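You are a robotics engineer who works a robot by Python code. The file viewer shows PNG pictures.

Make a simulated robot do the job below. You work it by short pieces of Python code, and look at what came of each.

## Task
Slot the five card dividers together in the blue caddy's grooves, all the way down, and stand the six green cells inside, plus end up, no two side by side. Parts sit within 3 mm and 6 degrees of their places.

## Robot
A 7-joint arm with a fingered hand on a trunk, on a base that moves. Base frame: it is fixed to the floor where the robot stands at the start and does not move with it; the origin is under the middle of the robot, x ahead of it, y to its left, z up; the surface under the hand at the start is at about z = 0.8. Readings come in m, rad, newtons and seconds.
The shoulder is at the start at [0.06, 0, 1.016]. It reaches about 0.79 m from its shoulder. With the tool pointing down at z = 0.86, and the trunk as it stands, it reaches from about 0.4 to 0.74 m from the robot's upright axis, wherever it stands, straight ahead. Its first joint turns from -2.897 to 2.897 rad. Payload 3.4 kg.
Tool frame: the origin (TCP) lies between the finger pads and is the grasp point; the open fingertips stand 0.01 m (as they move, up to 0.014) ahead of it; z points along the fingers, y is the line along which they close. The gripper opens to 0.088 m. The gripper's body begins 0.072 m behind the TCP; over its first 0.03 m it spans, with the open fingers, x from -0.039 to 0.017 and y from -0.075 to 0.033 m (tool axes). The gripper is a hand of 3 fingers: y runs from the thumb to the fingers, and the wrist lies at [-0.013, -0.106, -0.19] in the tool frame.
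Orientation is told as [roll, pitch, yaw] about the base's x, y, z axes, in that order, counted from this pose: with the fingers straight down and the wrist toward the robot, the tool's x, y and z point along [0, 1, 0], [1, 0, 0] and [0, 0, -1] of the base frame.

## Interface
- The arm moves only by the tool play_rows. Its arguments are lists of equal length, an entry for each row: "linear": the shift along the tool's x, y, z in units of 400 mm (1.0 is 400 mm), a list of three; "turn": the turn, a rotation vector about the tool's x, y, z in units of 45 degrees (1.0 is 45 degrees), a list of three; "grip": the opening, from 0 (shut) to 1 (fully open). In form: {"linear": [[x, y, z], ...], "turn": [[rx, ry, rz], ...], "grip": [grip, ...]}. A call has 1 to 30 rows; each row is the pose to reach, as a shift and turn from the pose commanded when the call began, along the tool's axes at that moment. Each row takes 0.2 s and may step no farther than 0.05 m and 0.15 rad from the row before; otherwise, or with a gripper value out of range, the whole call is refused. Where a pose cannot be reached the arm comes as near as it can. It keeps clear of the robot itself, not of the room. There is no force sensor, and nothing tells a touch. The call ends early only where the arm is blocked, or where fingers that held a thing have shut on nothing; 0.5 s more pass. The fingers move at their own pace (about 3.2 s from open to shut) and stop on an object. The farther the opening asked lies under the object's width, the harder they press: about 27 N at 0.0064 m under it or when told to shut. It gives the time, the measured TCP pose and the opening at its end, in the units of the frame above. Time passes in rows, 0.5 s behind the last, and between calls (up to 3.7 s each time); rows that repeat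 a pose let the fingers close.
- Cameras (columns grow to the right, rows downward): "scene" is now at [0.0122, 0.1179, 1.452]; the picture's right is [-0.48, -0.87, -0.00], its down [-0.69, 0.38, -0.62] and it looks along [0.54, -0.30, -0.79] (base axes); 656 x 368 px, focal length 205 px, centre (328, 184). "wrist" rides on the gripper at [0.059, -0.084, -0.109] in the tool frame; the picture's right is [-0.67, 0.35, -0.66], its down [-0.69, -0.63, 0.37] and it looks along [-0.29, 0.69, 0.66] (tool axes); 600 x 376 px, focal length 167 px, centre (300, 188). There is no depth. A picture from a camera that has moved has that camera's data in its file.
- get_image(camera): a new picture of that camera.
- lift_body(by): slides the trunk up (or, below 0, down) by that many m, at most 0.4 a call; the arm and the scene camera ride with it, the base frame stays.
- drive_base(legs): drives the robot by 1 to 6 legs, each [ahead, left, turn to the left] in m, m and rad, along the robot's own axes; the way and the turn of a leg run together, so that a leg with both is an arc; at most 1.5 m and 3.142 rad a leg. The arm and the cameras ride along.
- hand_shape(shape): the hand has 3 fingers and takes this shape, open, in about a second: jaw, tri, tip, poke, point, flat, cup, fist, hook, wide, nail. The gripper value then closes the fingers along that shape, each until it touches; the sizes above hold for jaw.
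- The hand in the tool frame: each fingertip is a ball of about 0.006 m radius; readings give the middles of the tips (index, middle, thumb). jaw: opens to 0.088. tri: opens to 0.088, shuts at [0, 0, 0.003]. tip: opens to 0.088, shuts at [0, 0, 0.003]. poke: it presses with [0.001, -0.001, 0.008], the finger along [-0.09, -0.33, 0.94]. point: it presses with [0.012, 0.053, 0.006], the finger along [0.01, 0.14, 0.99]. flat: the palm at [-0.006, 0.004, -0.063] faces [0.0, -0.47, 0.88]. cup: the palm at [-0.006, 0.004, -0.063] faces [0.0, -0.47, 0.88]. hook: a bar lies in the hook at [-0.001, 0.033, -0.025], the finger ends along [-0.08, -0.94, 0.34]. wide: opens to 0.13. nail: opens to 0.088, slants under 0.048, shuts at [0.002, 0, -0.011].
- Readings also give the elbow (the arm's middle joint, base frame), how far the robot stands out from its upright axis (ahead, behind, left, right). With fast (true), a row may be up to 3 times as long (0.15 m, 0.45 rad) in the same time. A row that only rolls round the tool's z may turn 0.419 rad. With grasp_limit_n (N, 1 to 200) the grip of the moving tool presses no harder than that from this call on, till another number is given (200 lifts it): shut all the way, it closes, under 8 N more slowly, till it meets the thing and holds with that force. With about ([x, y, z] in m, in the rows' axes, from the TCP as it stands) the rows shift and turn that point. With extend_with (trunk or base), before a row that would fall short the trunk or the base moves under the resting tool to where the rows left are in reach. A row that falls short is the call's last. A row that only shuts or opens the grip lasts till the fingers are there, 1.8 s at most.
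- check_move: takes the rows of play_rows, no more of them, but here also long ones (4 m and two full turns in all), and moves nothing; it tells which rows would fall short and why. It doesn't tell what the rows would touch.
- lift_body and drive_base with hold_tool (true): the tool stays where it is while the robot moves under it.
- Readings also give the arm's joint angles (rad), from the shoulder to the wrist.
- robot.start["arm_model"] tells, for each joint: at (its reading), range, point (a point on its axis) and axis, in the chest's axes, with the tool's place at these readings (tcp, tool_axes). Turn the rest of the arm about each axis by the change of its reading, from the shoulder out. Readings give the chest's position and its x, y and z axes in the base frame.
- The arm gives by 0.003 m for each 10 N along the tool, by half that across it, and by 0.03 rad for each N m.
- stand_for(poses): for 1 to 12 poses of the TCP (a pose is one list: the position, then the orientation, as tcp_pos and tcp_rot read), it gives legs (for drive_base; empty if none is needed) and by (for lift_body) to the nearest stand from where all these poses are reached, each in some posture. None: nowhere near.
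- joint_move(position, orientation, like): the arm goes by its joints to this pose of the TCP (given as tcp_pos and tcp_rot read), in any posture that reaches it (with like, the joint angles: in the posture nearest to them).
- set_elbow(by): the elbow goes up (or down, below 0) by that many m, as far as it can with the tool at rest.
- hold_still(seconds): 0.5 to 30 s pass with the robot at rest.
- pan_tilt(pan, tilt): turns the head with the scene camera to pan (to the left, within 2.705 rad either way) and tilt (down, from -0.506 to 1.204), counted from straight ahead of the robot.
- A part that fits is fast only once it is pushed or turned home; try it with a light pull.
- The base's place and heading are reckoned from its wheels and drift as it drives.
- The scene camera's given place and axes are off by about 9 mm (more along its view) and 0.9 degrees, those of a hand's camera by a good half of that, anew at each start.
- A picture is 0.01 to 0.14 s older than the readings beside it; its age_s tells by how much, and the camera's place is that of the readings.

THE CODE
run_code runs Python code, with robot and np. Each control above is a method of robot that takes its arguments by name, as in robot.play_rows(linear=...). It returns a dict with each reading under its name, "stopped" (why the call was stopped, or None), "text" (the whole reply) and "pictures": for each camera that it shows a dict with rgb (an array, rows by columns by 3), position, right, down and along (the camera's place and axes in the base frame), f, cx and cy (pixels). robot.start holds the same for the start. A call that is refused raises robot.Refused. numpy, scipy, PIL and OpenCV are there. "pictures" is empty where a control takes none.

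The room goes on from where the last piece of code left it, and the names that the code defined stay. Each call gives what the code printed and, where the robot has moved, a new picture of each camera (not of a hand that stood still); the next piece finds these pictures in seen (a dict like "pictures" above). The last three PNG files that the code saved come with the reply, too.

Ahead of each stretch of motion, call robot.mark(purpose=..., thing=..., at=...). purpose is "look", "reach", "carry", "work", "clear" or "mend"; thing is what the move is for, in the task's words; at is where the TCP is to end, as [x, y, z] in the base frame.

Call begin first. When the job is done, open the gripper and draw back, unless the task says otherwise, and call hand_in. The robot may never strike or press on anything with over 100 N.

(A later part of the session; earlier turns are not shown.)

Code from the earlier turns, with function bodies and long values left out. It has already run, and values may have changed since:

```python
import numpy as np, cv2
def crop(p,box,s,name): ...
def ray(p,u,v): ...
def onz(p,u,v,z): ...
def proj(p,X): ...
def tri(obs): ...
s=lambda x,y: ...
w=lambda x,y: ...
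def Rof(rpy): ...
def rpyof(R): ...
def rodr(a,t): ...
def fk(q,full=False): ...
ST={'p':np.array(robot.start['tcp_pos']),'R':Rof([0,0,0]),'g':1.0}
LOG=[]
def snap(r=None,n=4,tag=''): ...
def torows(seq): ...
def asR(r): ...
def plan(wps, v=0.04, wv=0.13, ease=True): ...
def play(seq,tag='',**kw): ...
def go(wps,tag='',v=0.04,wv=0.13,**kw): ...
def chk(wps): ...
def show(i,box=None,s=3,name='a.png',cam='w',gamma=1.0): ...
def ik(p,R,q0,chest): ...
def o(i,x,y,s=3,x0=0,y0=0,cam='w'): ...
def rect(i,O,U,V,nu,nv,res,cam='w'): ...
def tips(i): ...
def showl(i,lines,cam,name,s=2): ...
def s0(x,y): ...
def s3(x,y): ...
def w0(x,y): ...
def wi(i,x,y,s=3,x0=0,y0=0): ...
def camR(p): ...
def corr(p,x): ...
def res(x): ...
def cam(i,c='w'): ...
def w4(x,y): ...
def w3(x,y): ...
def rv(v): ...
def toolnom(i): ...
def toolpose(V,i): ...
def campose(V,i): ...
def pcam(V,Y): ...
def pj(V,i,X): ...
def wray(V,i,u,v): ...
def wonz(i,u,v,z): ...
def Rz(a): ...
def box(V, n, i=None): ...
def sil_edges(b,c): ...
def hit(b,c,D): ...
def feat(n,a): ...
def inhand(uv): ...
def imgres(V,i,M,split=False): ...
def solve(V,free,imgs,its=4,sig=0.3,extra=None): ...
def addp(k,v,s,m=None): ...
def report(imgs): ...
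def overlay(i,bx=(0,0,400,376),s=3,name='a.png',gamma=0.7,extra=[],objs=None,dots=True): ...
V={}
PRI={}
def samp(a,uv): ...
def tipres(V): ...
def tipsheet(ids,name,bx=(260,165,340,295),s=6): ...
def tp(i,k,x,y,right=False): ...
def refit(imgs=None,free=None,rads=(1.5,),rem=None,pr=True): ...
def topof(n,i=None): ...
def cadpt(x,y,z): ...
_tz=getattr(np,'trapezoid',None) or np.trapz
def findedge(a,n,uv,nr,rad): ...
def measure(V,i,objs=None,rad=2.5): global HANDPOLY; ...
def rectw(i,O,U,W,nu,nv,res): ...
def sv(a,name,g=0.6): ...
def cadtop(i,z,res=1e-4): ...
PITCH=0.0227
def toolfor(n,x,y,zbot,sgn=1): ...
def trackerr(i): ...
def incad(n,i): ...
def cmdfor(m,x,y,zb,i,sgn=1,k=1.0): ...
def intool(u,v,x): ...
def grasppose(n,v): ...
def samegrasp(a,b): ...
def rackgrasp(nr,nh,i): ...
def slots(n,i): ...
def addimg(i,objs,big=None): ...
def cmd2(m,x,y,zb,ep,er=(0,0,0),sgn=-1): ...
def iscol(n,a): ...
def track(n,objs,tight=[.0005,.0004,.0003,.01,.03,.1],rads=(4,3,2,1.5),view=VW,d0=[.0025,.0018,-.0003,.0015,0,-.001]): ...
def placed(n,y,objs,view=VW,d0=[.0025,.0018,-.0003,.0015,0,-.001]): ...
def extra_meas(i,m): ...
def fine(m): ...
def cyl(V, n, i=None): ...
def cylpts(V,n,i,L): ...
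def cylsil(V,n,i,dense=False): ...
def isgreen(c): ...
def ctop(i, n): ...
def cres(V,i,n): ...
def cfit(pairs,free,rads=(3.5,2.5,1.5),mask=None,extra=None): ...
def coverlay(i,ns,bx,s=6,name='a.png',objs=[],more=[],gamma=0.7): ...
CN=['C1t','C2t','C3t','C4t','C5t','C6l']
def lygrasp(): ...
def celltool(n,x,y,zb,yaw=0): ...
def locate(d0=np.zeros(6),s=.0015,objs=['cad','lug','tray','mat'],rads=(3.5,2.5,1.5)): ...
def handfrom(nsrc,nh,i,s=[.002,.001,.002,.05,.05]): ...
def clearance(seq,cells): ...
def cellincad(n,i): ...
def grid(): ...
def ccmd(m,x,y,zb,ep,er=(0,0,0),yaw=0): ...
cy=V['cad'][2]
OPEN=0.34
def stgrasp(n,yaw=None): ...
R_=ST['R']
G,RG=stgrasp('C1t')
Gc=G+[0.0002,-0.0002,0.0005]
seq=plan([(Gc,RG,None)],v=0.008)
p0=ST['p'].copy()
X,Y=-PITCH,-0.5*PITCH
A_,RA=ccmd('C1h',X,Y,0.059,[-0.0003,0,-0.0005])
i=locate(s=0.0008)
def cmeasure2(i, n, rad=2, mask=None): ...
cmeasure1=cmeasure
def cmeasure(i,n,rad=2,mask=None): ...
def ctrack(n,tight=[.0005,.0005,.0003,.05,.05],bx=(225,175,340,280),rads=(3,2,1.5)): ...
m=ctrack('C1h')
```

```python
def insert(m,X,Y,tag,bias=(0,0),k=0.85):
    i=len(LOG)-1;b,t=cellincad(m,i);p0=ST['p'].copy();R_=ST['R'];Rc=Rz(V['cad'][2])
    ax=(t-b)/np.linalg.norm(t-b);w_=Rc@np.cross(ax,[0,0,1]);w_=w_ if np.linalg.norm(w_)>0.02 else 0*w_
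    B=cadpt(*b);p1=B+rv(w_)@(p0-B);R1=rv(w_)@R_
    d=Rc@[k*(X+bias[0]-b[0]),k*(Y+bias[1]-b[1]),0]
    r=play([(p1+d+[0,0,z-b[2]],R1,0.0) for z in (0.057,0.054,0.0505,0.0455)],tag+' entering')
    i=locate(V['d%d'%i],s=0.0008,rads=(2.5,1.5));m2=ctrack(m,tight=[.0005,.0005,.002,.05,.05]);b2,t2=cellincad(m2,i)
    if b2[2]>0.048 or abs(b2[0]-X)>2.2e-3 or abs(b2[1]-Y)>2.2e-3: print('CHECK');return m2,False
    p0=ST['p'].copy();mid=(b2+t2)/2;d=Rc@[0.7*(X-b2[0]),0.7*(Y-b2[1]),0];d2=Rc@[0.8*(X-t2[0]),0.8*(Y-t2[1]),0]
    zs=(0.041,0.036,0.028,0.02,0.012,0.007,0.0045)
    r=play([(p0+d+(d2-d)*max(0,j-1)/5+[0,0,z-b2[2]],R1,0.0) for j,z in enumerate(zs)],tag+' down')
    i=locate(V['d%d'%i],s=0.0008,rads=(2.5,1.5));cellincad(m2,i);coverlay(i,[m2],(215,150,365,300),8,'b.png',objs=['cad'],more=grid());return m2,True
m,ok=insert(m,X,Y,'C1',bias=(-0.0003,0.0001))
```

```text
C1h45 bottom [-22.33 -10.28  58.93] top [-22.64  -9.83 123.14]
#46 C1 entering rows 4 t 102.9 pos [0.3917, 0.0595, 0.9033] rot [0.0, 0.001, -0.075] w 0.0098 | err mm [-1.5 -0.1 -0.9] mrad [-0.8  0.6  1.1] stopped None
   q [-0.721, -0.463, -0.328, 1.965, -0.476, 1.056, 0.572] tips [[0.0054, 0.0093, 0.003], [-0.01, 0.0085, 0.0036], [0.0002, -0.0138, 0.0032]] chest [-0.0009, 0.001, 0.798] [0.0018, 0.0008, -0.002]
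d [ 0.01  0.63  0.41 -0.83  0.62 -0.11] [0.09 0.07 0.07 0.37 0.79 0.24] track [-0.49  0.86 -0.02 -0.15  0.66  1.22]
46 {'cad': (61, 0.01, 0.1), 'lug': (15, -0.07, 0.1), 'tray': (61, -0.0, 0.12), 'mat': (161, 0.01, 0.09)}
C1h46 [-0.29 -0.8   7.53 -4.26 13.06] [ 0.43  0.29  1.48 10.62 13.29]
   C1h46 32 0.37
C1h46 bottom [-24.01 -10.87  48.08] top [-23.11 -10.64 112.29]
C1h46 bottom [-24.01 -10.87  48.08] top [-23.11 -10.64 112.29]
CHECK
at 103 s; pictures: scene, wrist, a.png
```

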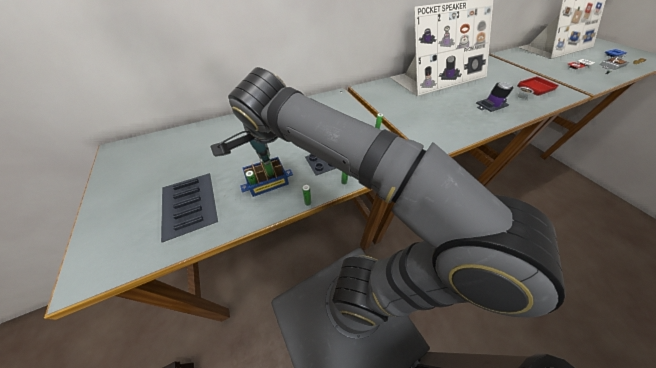

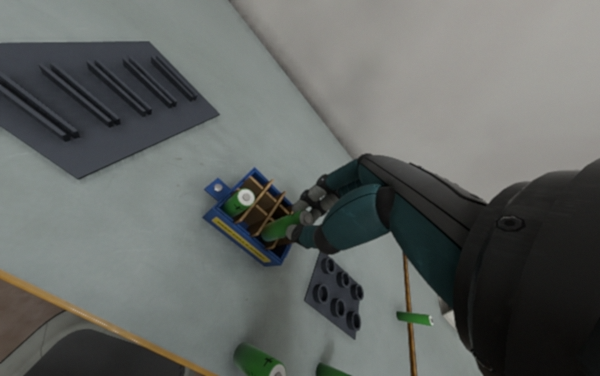

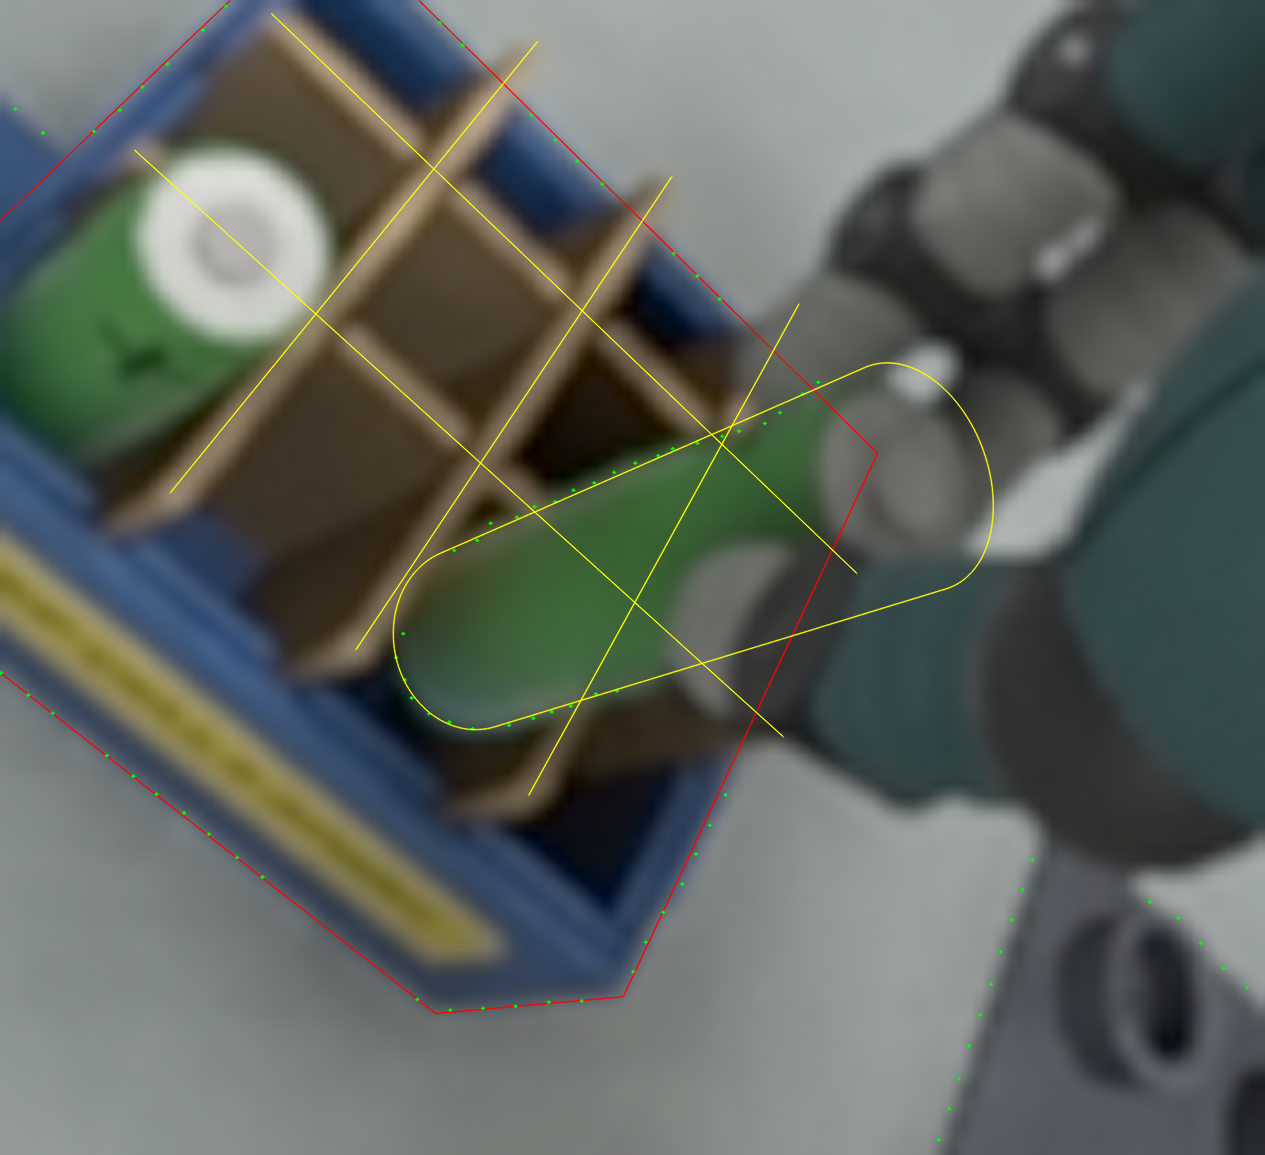

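```python
def capshift(i,j):
    uu,vv=np.meshgrid(np.arange(296,311),np.arange(213,223));uv=np.stack([uu,vv],-1).astype(float)
    ch=lambda c:(c[...,1]-c[...,0])/(c[...,1]+10)
    A=ch(samp(LOG[i]['w']['avg'],uv));d=np.array([0.94,-0.34]);ss=np.arange(-3,8,0.1)
    return ss[np.argmin([np.mean((ch(samp(LOG[j]['w']['avg'],uv+s_*d))-A)**2) for s_ in ss])]
def enter(m,X,Y,tag,bias=(0,0),k=0.85):
    i=len(LOG)-1;b,t=cellincad(m,i);p0=ST['p'].copy();R_=ST['R'];Rc=Rz(V['cad'][2])
    ax=(t-b)/np.linalg.norm(t-b);w_=Rc@np.cross(ax,[0,0,1]);w_=w_ if np.linalg.norm(w_)>0.02 else 0*w_
    B=cadpt(*b);p1=B+rv(w_)@(p0-B);R1=rv(w_)@R_
    d=Rc@[k*(X+bias[0]-b[0]),k*(Y+bias[1]-b[1]),0]
    r=play([(p1+d+[0,0,z-b[2]],R1,0.0) for z in (0.057,0.054,0.0505,0.0455)],tag+' entering')
    j=locate(V['d%d'%i],s=0.0008,rads=(2.5,1.5));b2,t2=cellincad(m,j);cs=capshift(i,j);print('cap shift px',cs)
    coverlay(j,[m],(225,175,340,280),9,'a.png',objs=['cad'],more=grid())
    return b2[2]<0.0475 and abs(cs)<0.7 and abs(b2[0]-X)<2e-3 and abs(b2[1]-Y)<2e-3
def lower(m,X,Y,tag,zend=0.0045):
    i=len(LOG)-1;b2,t2=cellincad(m,i);Rc=Rz(V['cad'][2]);p0=ST['p'].copy();R1=ST['R']
    d=Rc@[0.7*(X-b2[0]),0.7*(Y-b2[1]),0];d2=Rc@[0.8*(X-t2[0]),0.8*(Y-t2[1]),0]
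    zs=[z for z in (0.041,0.036,0.028,0.02,0.012,0.007) if z>zend+0.001]+[zend]
    r=play([(p0+d+(d2-d)*min(1,max(0,j-1)/3)+[0,0,z-b2[2]],R1,0.0) for j,z in enumerate(zs)],tag+' down')
    j=locate(V['d%d'%i],s=0.0008,rads=(2.5,1.5));b,t=cellincad(m,j);cs=capshift(i,j);print('cap shift px',cs)
    coverlay(j,[m],(215,150,365,300),8,'b.png',objs=['cad'],more=grid());return b[2]<zend+0.002 and abs(cs)<1.5
m='C1h45';print(capshift(45,46));print(lower(m,X,Y,'C1'))
```

```text
-0.09999999999999742
C1h45 bottom [-22.98 -11.48  46.11] top [-23.29 -11.05 110.32]
#47 C1 down rows 7 t 104.6 pos [0.3924, 0.0604, 0.8636] rot [0.0, -0.001, -0.073] w 0.0098 | err mm [-1.3  1.1  1. ] mrad [-1.  -1.4  3.1] stopped None
   q [-0.691, -0.471, -0.323, 2.103, -0.503, 0.932, 0.62] tips [[0.0058, 0.0093, 0.0039], [-0.01, 0.0085, 0.0036], [0.0002, -0.0138, 0.0032]] chest [-0.0009, 0.001, 0.7981] [0.0018, 0.0008, -0.002]
d [ 0.36  0.39 -0.58  0.04 -0.17 -0.56] [0.06 0.07 0.06 0.45 0.78 0.26] track [-0.18  1.63  0.74  0.08 -1.17  1.85]
47 {'cad': (63, 0.01, 0.07), 'lug': (18, 0.05, 0.1), 'tray': (64, -0.01, 0.12), 'mat': (128, -0.0, 0.09)}
C1h45 bottom [-22.16 -10.89   5.26] top [-22.58 -10.5   69.47]
cap shift px -0.09999999999999742
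True
at 105 s; pictures: scene, wrist, b.png
```

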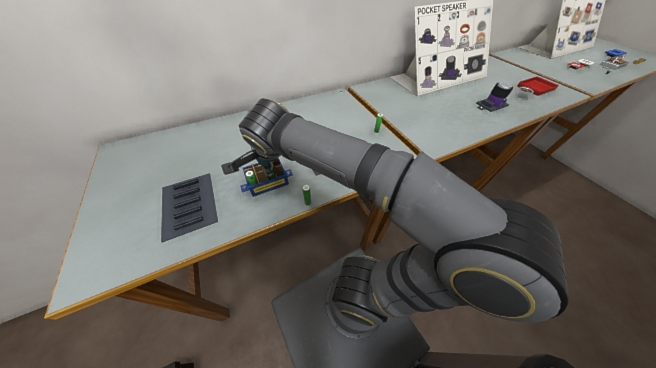

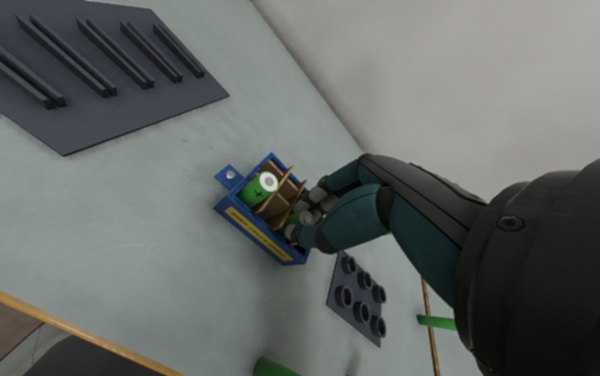

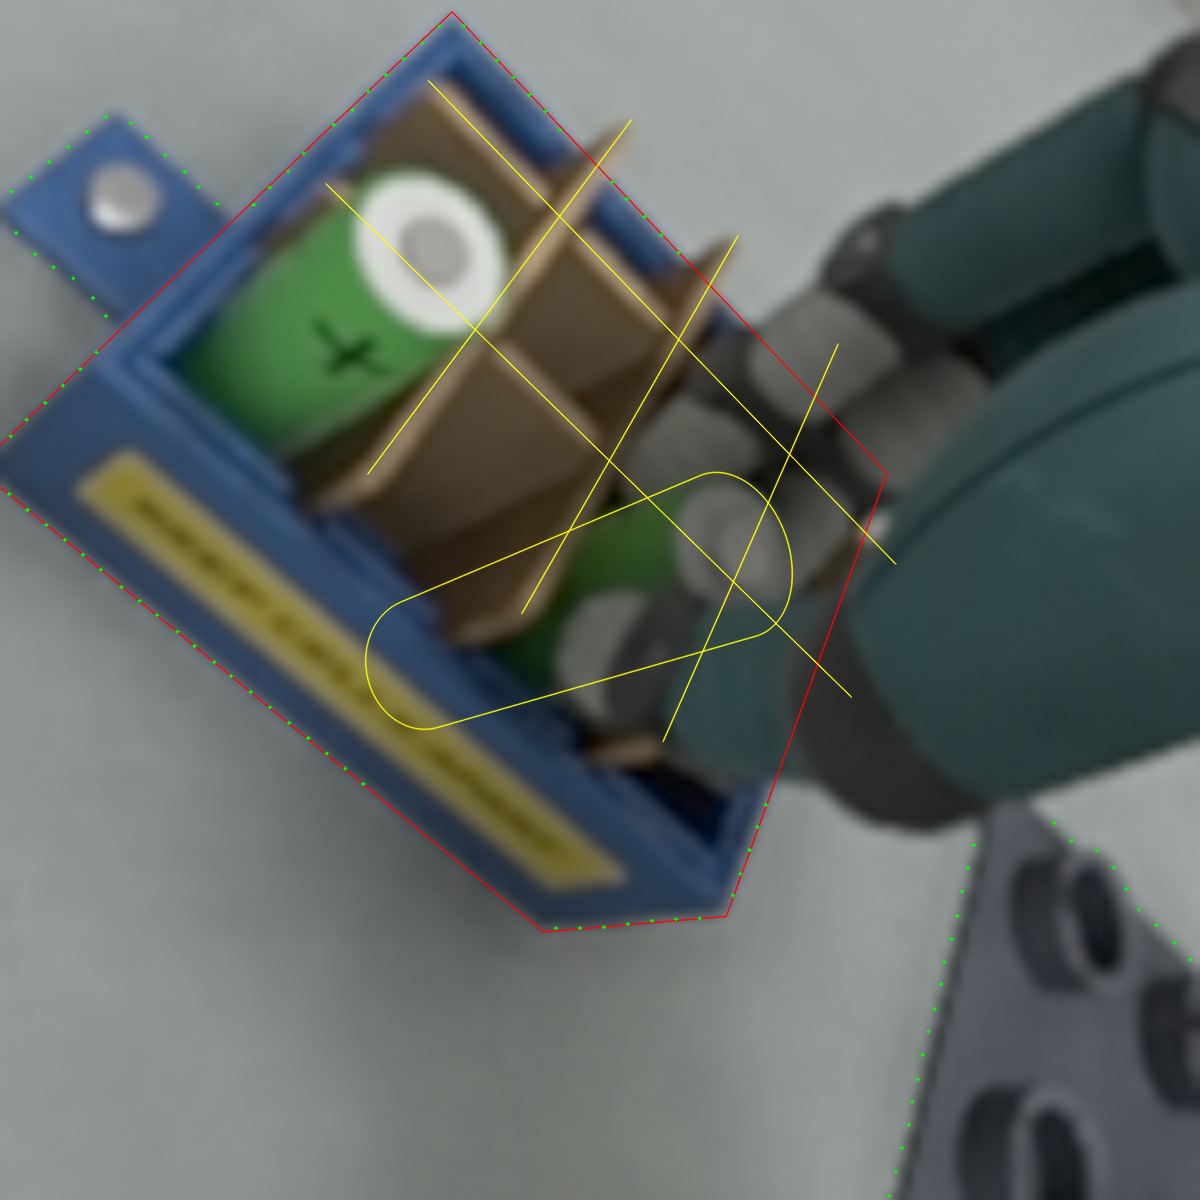

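```python
def nextcell(prev,n,name,g0=0.27,yaw=None):
    p0=ST['p'].copy();R_=ST['R'];G,RG=stgrasp(n,yaw)
    robot.mark(purpose='clear',thing=prev,at=p0.tolist())
    r=play([(p0,R_,g0)],'release')
    u=(G-p0)*[1,1,0];u/=np.linalg.norm(u)
    seq=plan([(p0+[0,0,0.02],None,None,0.010),(p0+u*0.02+[0,0,0.038],None,None,0.025),(G-u*0.02+[0,0,0.04],RG,None),(G+[0,0,0.023],RG,None,0.016)])
    seq=[(p,R,g0 if k<3 else OPEN) for k,(p,R,g) in enumerate(seq)]
    t=robot.check_move(**torows(seq))['text'];assert t.startswith('every'),t
    robot.mark(purpose='reach',thing=name,at=G.tolist())
    r=play(seq,'above '+n);i=locate();print('elbow',r['elbow'])
    coverlay(i,[n],(225,175,340,280),9,'a.png');return i
i=nextcell('second green cell','C2t','third green cell')
```

```text
#48 release rows 1 t 106.2 pos [0.3925, 0.0605, 0.8631] rot [0.0, -0.001, -0.073] w 0.0235 | err mm [-1.2  1.2  0.5] mrad [-1.  -1.4  3.1] stopped None
   q [-0.691, -0.469, -0.323, 2.105, -0.503, 0.93, 0.62] tips [[0.0049, 0.0179, 0.0041], [-0.0094, 0.0179, 0.0042], [-0.0001, -0.019, 0.0026]] chest [-0.0009, 0.001, 0.7981] [0.0018, 0.0008, -0.002]
#49 above C2t rows 7 t 108.7 pos [0.2953, 0.0079, 0.8808] rot [0.0, -0.001, -0.073] w 0.0283 | err mm [ 0.4  2.3 -0.3] mrad [-0.1 -1.   3.1] stopped None
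   q [-0.867, -0.979, -0.34, 2.286, -0.693, 1.29, 0.691] tips [[0.0055, 0.0214, 0.0038], [-0.009, 0.0208, 0.0026], [0.0, -0.022, 0.003]] chest [-0.001, 0.0009, 0.7983] [0.0018, 0.0008, -0.002]
d [ 0.32 -0.49  0.56 -0.32  2.11 -0.98] [0.2  0.18 0.23 0.92 0.89 0.8 ] track [1.16 1.4  1.49 0.47 0.39 1.31]
49 {'cad': (39, 0.02, 0.07), 'lug': (16, 0.04, 0.3), 'tray': (2, -0.15, 0.22), 'mat': (94, -0.01, 0.1)}
elbow [-0.0601, -0.1566, 0.9691]
at 109 s; pictures: scene, wrist, a.png
```

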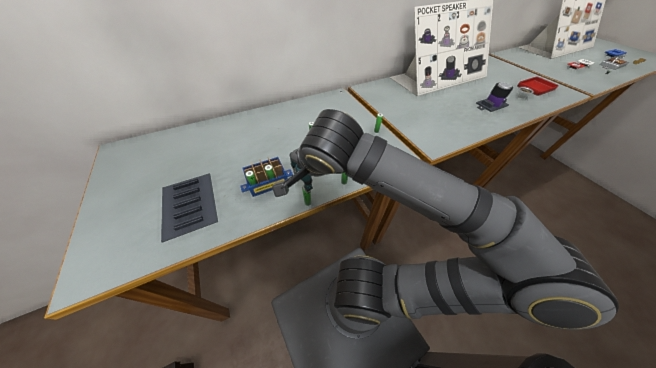

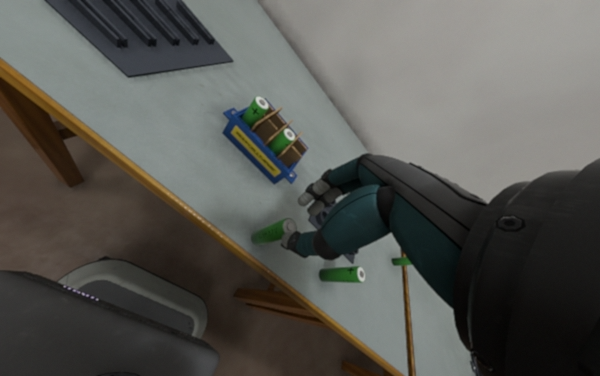

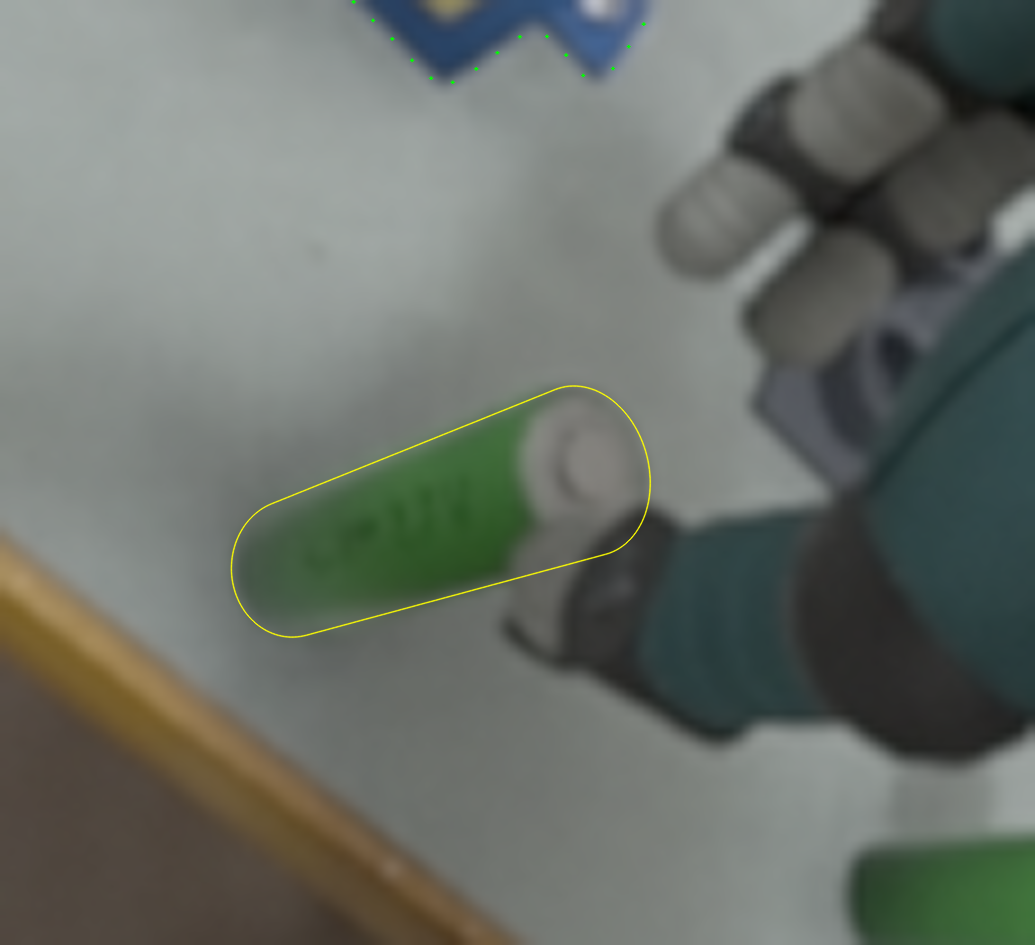

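```python
def pick(n):
    i=len(LOG)-1;G,RG=stgrasp(n,rpyof(ST['R'])[2]);Gc=G-0.7*trackerr(i)[0]
    seq=plan([(Gc,RG,None)],v=0.008);seq.append((Gc,RG,0.0))
    r=play(seq,'grasp '+n);i=locate(V['d%d'%i],s=0.0008);h=n[:2]+'h'
    handfrom(n,h,i,[.0005,.0005,.0003,.03,.03]);V[h][:2]=[-0.0006,-0.0013];PRI[h]=(V[h].copy(),PRI[h][1])
    coverlay(i,[h],(240,170,350,270),9,'c.png');cs=capshift(44,i);print('cap vs cell 2',cs)
    assert 0.007<r['width']<0.019 and abs(cs)<2
    return h
def carry(h,X,Y,name):
    p0=ST['p'].copy();A_,RA=ccmd(h,X,Y,0.059,[-0.0003,0.0009,-0.0004]);u=(A_-p0)*[1,1,0];u/=np.linalg.norm(u)
    robot.mark(purpose='carry',thing=name,at=celltool(h,X,Y,0.004)[0].tolist())
    r=go([(p0+[0,0,0.02],None,None,0.010),(p0+u*0.02+[0,0,0.072],None,None,0.026),(A_-u*0.012+[0,0,0.024],RA,None,0.035),(A_+[0,0,0.014],None,None,0.012),(A_,None,None,0.007)],h+' above caddy');i=locate(s=0.0008)
    return ctrack(h)
X,Y=0,0.5*PITCH
h=pick('C2t');m=carry(h,X,Y,'third green cell')
```

```text
#50 grasp C2t rows 5 t 111.6 pos [0.2932, 0.0044, 0.8559] rot [0.0, -0.001, -0.073] w 0.0101 | err mm [-0.9 -0.3 -1.2] mrad [-0.1 -1.   3.1] stopped None
   q [-0.84, -1.018, -0.353, 2.386, -0.71, 1.232, 0.707] tips [[0.0064, 0.0107, 0.0043], [-0.0095, 0.0112, 0.0022], [-0.0006, -0.0131, 0.0023]] chest [-0.001, 0.0009, 0.7983] [0.0018, 0.0008, -0.002]
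d [ 0.62  0.79  0.44 -0.1   2.23 -0.39] [0.16 0.15 0.16 0.68 0.92 0.73] track [-0.24  0.73 -0.55  1.06  2.23  2.19]
50 {'cad': (43, 0.02, 0.09), 'lug': (14, 0.21, 0.38), 'tray': (10, 0.01, 0.15), 'mat': (76, 0.02, 0.12)}
before [ 0.72 -1.17  7.09 -0.89 -2.3 ]
cap vs cell 2 3.100000000000005
Traceback (most recent call last):
  File "code68", line 16, in <module>
    h=pick('C2t');m=carry(h,X,Y,'third green cell')
  File "code68", line 8, in pick
    assert 0.007<r['width']<0.019 and abs(cs)<2
           ^^^^^^^^^^^^^^^^^^^^^^^^^^^^^^^^^^^^
AssertionError
at 112 s; pictures: scene, wrist, c.png
```

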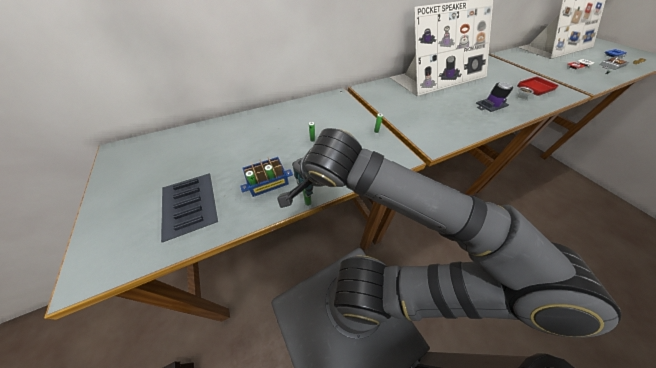

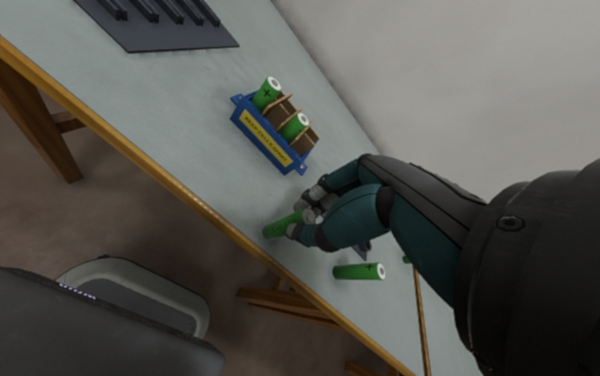

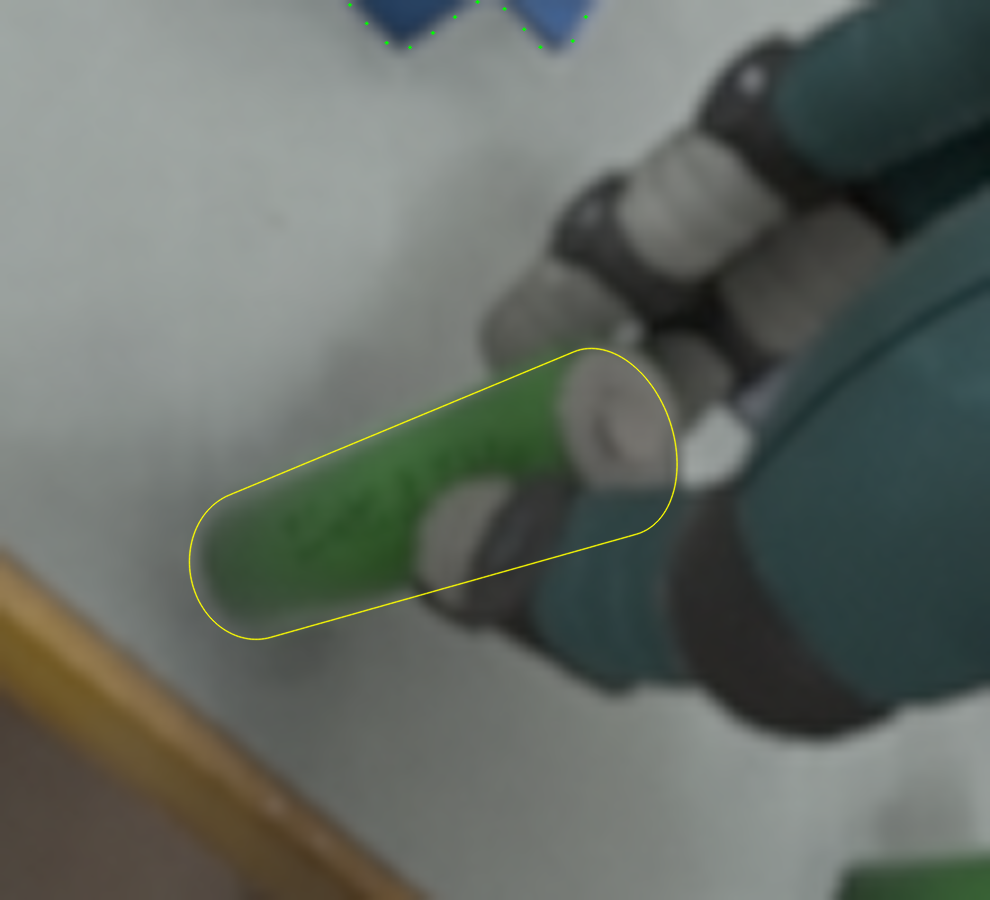

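```python
def pick(n):
    i=len(LOG)-1;G,RG=stgrasp(n,rpyof(ST['R'])[2]);Gc=G-trackerr(i)[0]*[0.5,0.7,0]+[0,0,0.0005]
    seq=plan([(Gc,RG,None)],v=0.008);seq.append((Gc,RG,0.0))
    r=play(seq,'grasp '+n);i=locate(V['d%d'%i],s=0.0008);h=n[:2]+'h'
    handfrom(n,h,i,[.0005,.0005,.0003,.03,.03]);f=np.array(r['fingertips']);yy=((f[0,1]+f[1,1])/2+f[2,1])/2+0.0021
    V[h][:2]=[(V[h][0]+yy)/2,-0.0013];PRI[h]=(V[h].copy(),PRI[h][1]);print(V[h])
    coverlay(i,[h],(240,170,350,270),9,'c.png')
    assert 0.007<r['width']<0.019
    return h
h='C2h';V[h][:2]=[0.0008,-0.0014]
m=carry(h,X,Y,'third green cell')
```

```text
#51 C2h above caddy rows 11 t 114.3 pos [0.4168, 0.0804, 0.9143] rot [0.0, 0.001, -0.073] w 0.009 | err mm [ 0.1  0.  -1.6] mrad [-1.  -1.2  3.1] stopped None
   q [-1.025, -0.386, -0.536, 1.84, -0.572, 1.108, 0.661] tips [[0.0064, 0.0107, 0.0043], [-0.0103, 0.011, 0.0025], [-0.0006, -0.0131, 0.0023]] chest [-0.0008, 0.001, 0.798] [0.0018, 0.0008, -0.002]
d [-0.32 -0.05  0.76 -0.19  0.36 -1.26] [0.11 0.08 0.06 0.38 0.89 0.22] track [ 0.   -0.02 -0.72  0.06 -1.11  1.5 ]
51 {'cad': (33, 0.01, 0.11), 'lug': (15, -0.09, 0.14), 'tray': (67, 0.03, 0.14), 'mat': (161, -0.01, 0.09)}
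C2h51 [  1.12  -0.79   7.09 -45.36   4.63] [0.44 0.27 0.3  5.44 8.37]
   C2h51 32 0.37
C2h51 bottom [ 0.32  8.22 58.75] top [  0.69  11.07 122.9 ]
at 114 s; pictures: scene, wrist, a.png
```

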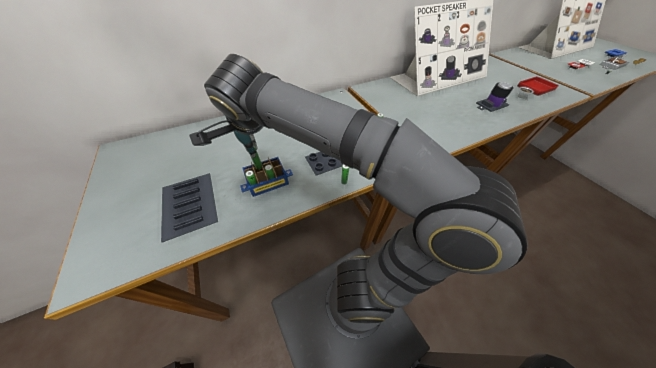

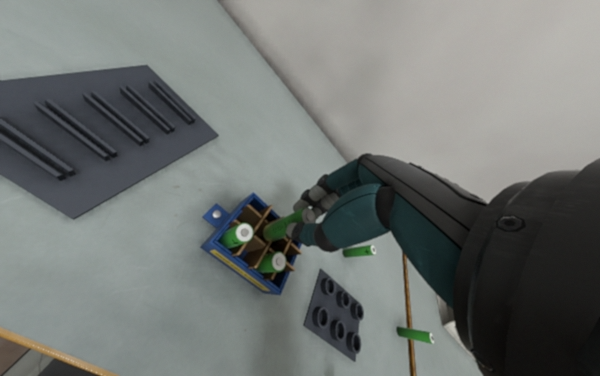

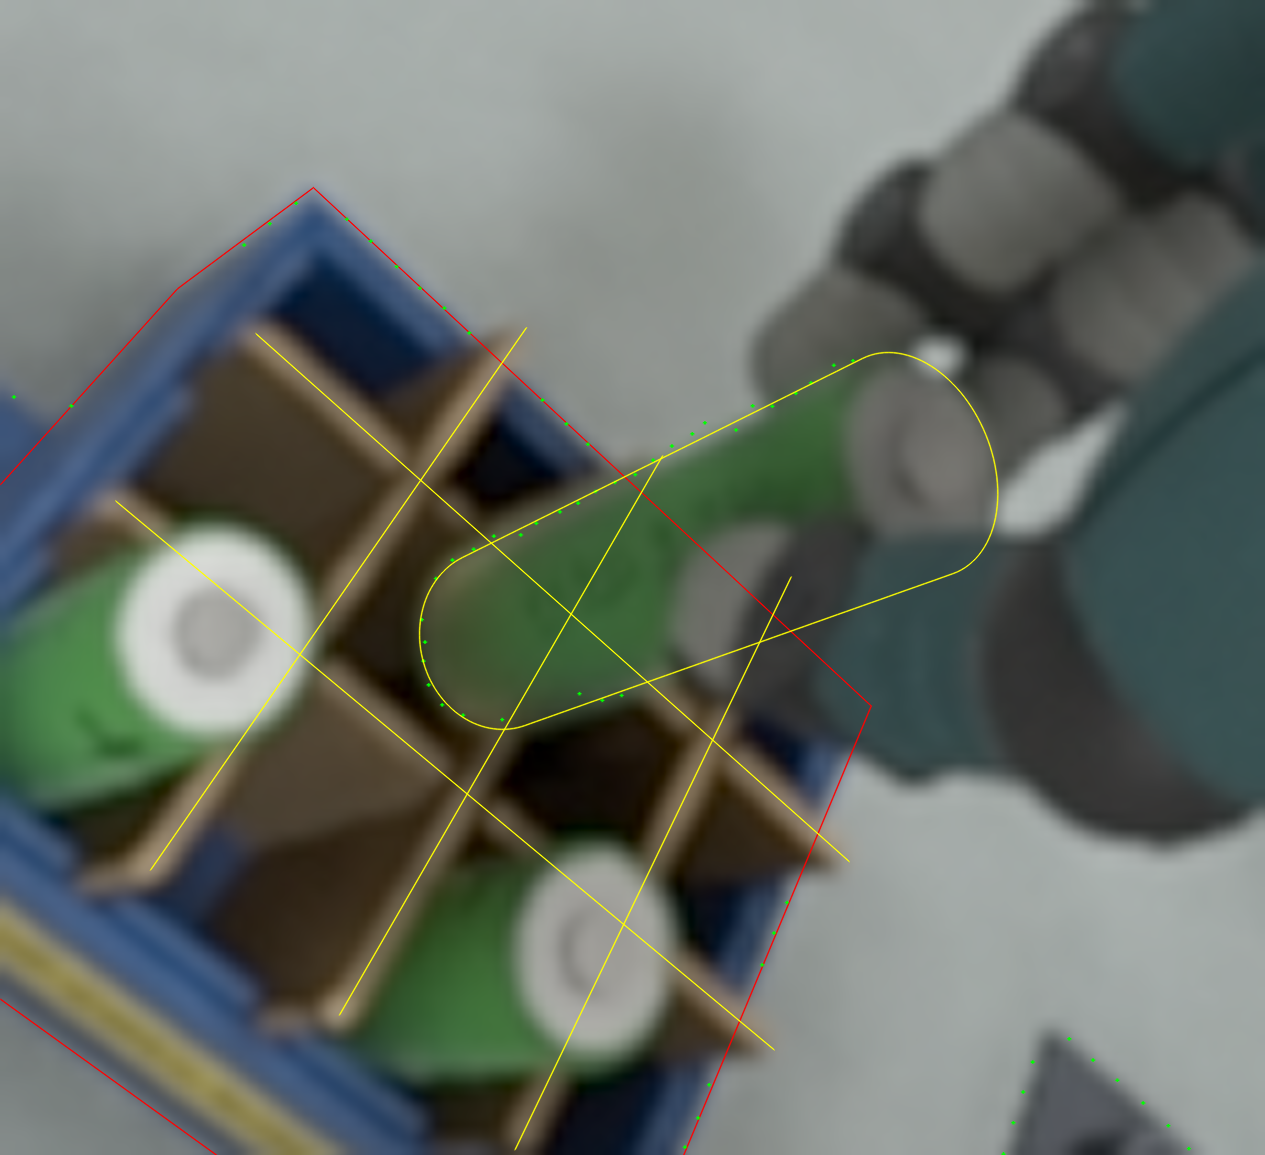

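```python
def enter(m,X,Y,tag,bias=(0,0),k=1.0):
    i=len(LOG)-1;b,t=cellincad(m,i);p0=ST['p'].copy();R_=ST['R'];Rc=Rz(V['cad'][2])
    ax=(t-b)/np.linalg.norm(t-b);w_=Rc@np.cross(ax,[0,0,1]);w_=w_ if np.linalg.norm(w_)>0.02 else 0*w_
    B=cadpt(*b);p1=B+rv(w_)@(p0-B);R1=rv(w_)@R_
    d=Rc@[k*(X+bias[0]-b[0]),k*(Y+bias[1]-b[1]),0]
    r=play([(p1+d+[0,0,z-b[2]],R1,0.0) for z in (0.0575,0.0555,0.0535,0.0505,0.046)],tag+' entering')
    j=locate(V['d%d'%i],s=0.0008,rads=(2.5,1.5));b2,t2=cellincad(m,j);cs=capshift(i,j);print('cap shift px',cs)
    coverlay(j,[m],(225,175,340,280),9,'a.png',objs=['cad'],more=grid())
    return b2[2]<0.048 and abs(cs)<0.7 and abs(b2[0]-X)<2e-3 and abs(b2[1]-Y)<2e-3
if enter(m,X,Y,'C2',bias=(0.0001,0.0001)): print(lower(m,X,Y,'C2',zend=0.005))
```

```text
C2h51 bottom [ 0.32  8.22 58.75] top [  0.69  11.07 122.9 ]
#52 C2 entering rows 5 t 115.9 pos [0.4164, 0.0819, 0.9033] rot [0.044, -0.003, -0.073] w 0.0085 | err mm [0.2 0.8 0. ] mrad [-1.2  0.6  3.1] stopped None
   q [-1.012, -0.414, -0.539, 1.901, -0.564, 1.045, 0.684] tips [[0.0073, 0.0098, 0.0041], [-0.0103, 0.011, 0.0025], [-0.0006, -0.0131, 0.0023]] chest [-0.0008, 0.001, 0.798] [0.0018, 0.0008, -0.002]
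d [-0.63 -0.42 -0.04  0.34  0.2  -0.69] [0.09 0.07 0.06 0.35 0.83 0.21] track [-0.13  0.9  -0.82  0.43  0.99  1.76]
52 {'cad': (35, 0.01, 0.11), 'lug': (16, -0.06, 0.14), 'tray': (71, 0.01, 0.1), 'mat': (165, 0.01, 0.09)}
C2h51 bottom [-0.23 12.34 45.9 ] top [ -0.09  12.32 110.11]
cap shift px -0.1999999999999975
C2h51 bottom [-0.23 12.34 45.9 ] top [ -0.09  12.32 110.11]
#53 C2 down rows 7 t 117.6 pos [0.4138, 0.0798, 0.8634] rot [0.045, -0.003, -0.075] w 0.0086 | err mm [-2.4 -0.5  1. ] mrad [-0.2  0.5  1.1] stopped None
   q [-1.012, -0.431, -0.562, 2.037, -0.614, 0.934, 0.749] tips [[0.0055, 0.0106, 0.0032], [-0.0104, 0.0098, 0.0033], [-0.0006, -0.0131, 0.0023]] chest [-0.0009, 0.001, 0.7981] [0.0018, 0.0008, -0.002]
d [ 1.17  0.55 -0.11  0.44  0.56  0.14] [0.05 0.05 0.05 0.29 0.69 0.2 ] track [-0.28  0.9   0.41  1.04  0.08  2.12]
53 {'cad': (63, -0.01, 0.08), 'lug': (17, 0.02, 0.1), 'tray': (69, -0.02, 0.14), 'mat': (169, -0.0, 0.1)}
C2h51 bottom [-0.25 11.59  6.23] top [-0.17 11.53 70.45]
cap shift px -0.4999999999999978
True
at 118 s; pictures: scene, wrist, a.png, b.png
```

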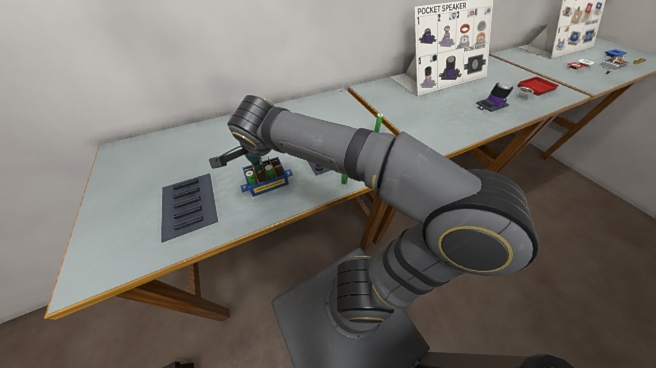

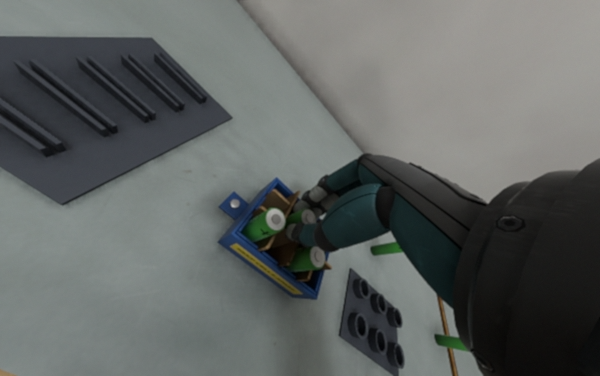

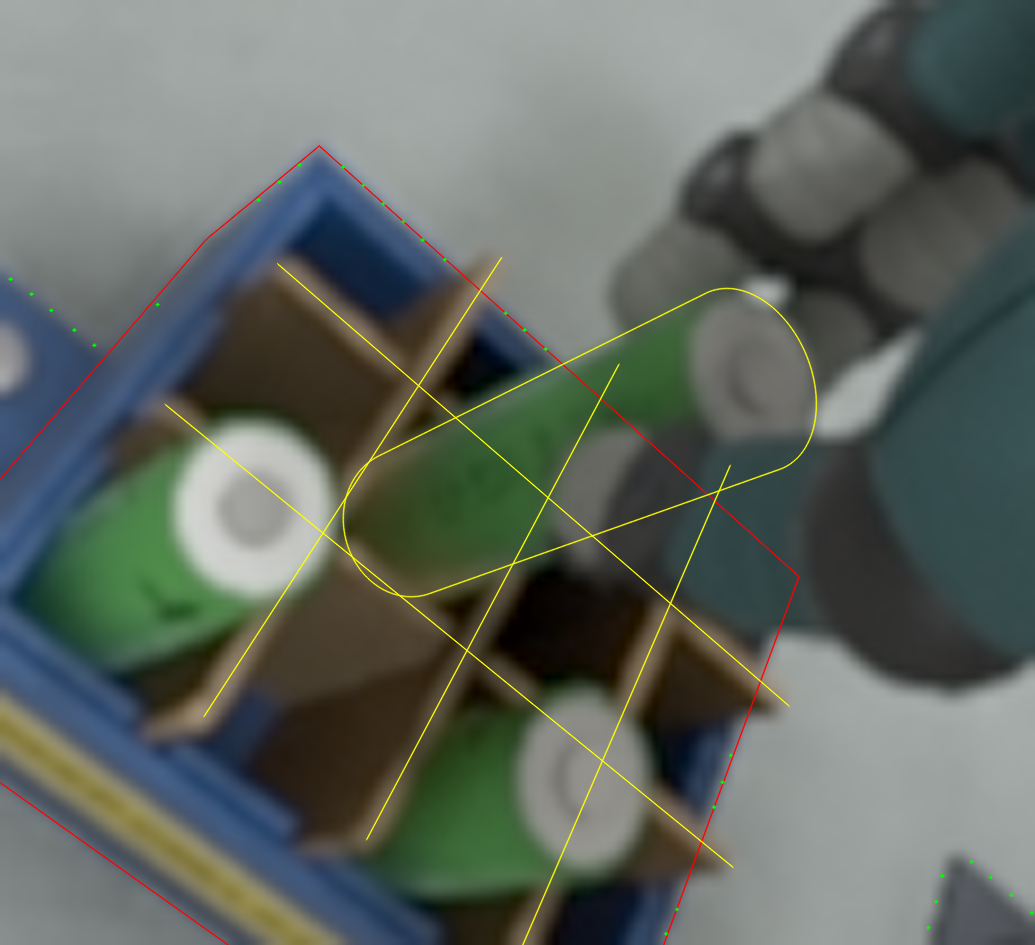

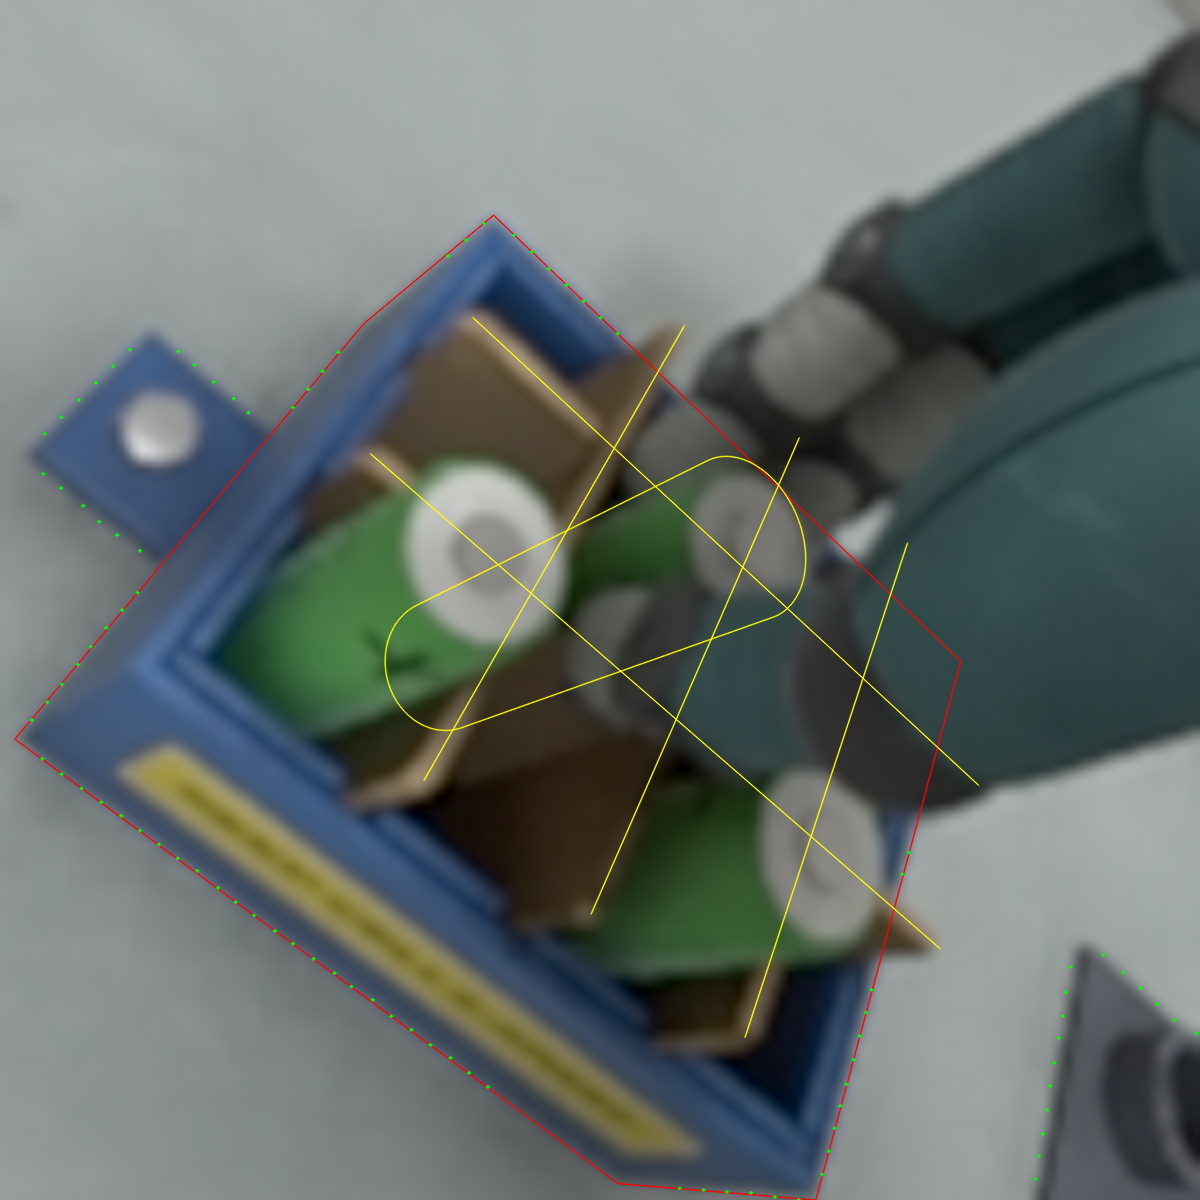

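```python
i=nextcell('third green cell','C3t','fourth green cell')
```

```text
#54 release rows 1 t 119.1 pos [0.4141, 0.0794, 0.8632] rot [0.043, -0.004, -0.072] w 0.0255 | err mm [-2.1 -0.9  0.8] mrad [-2.2 -0.4  4.1] stopped None
   q [-1.011, -0.429, -0.562, 2.037, -0.614, 0.932, 0.747] tips [[0.0055, 0.0178, 0.0047], [-0.0094, 0.0203, 0.0031], [0.0001, -0.0188, 0.0026]] chest [-0.0009, 0.001, 0.7981] [0.0018, 0.0008, -0.002]
#55 above C3t rows 11 t 121.8 pos [0.3034, -0.112, 0.8824] rot [0.005, 0.0, -0.072] w 0.0282 | err mm [-2.6  0.3  1.3] mrad [ 5.  -0.4  4.1] stopped None
   q [-0.82, -1.122, -0.63, 2.176, -0.813, 1.319, 0.339] tips [[0.0045, 0.0211, 0.004], [-0.0088, 0.0207, 0.0042], [0.0, -0.0205, 0.0034]] chest [-0.001, 0.0008, 0.7981] [0.0018, 0.0008, -0.002]
d [ 0.71 -0.17 -0.23 -0.04  0.25  0.1 ] [0.22 0.21 0.31 1.22 1.48 1.03] track [-0.19  0.28  0.68  5.55 -0.13  4.11]
55 {'cad': (76, -0.01, 0.09), 'lug': (13, -0.04, 0.11), 'tray': (42, -0.01, 0.09)}
elbow [-0.0765, -0.1777, 0.9335]
at 122 s; pictures: scene, wrist, a.png
```

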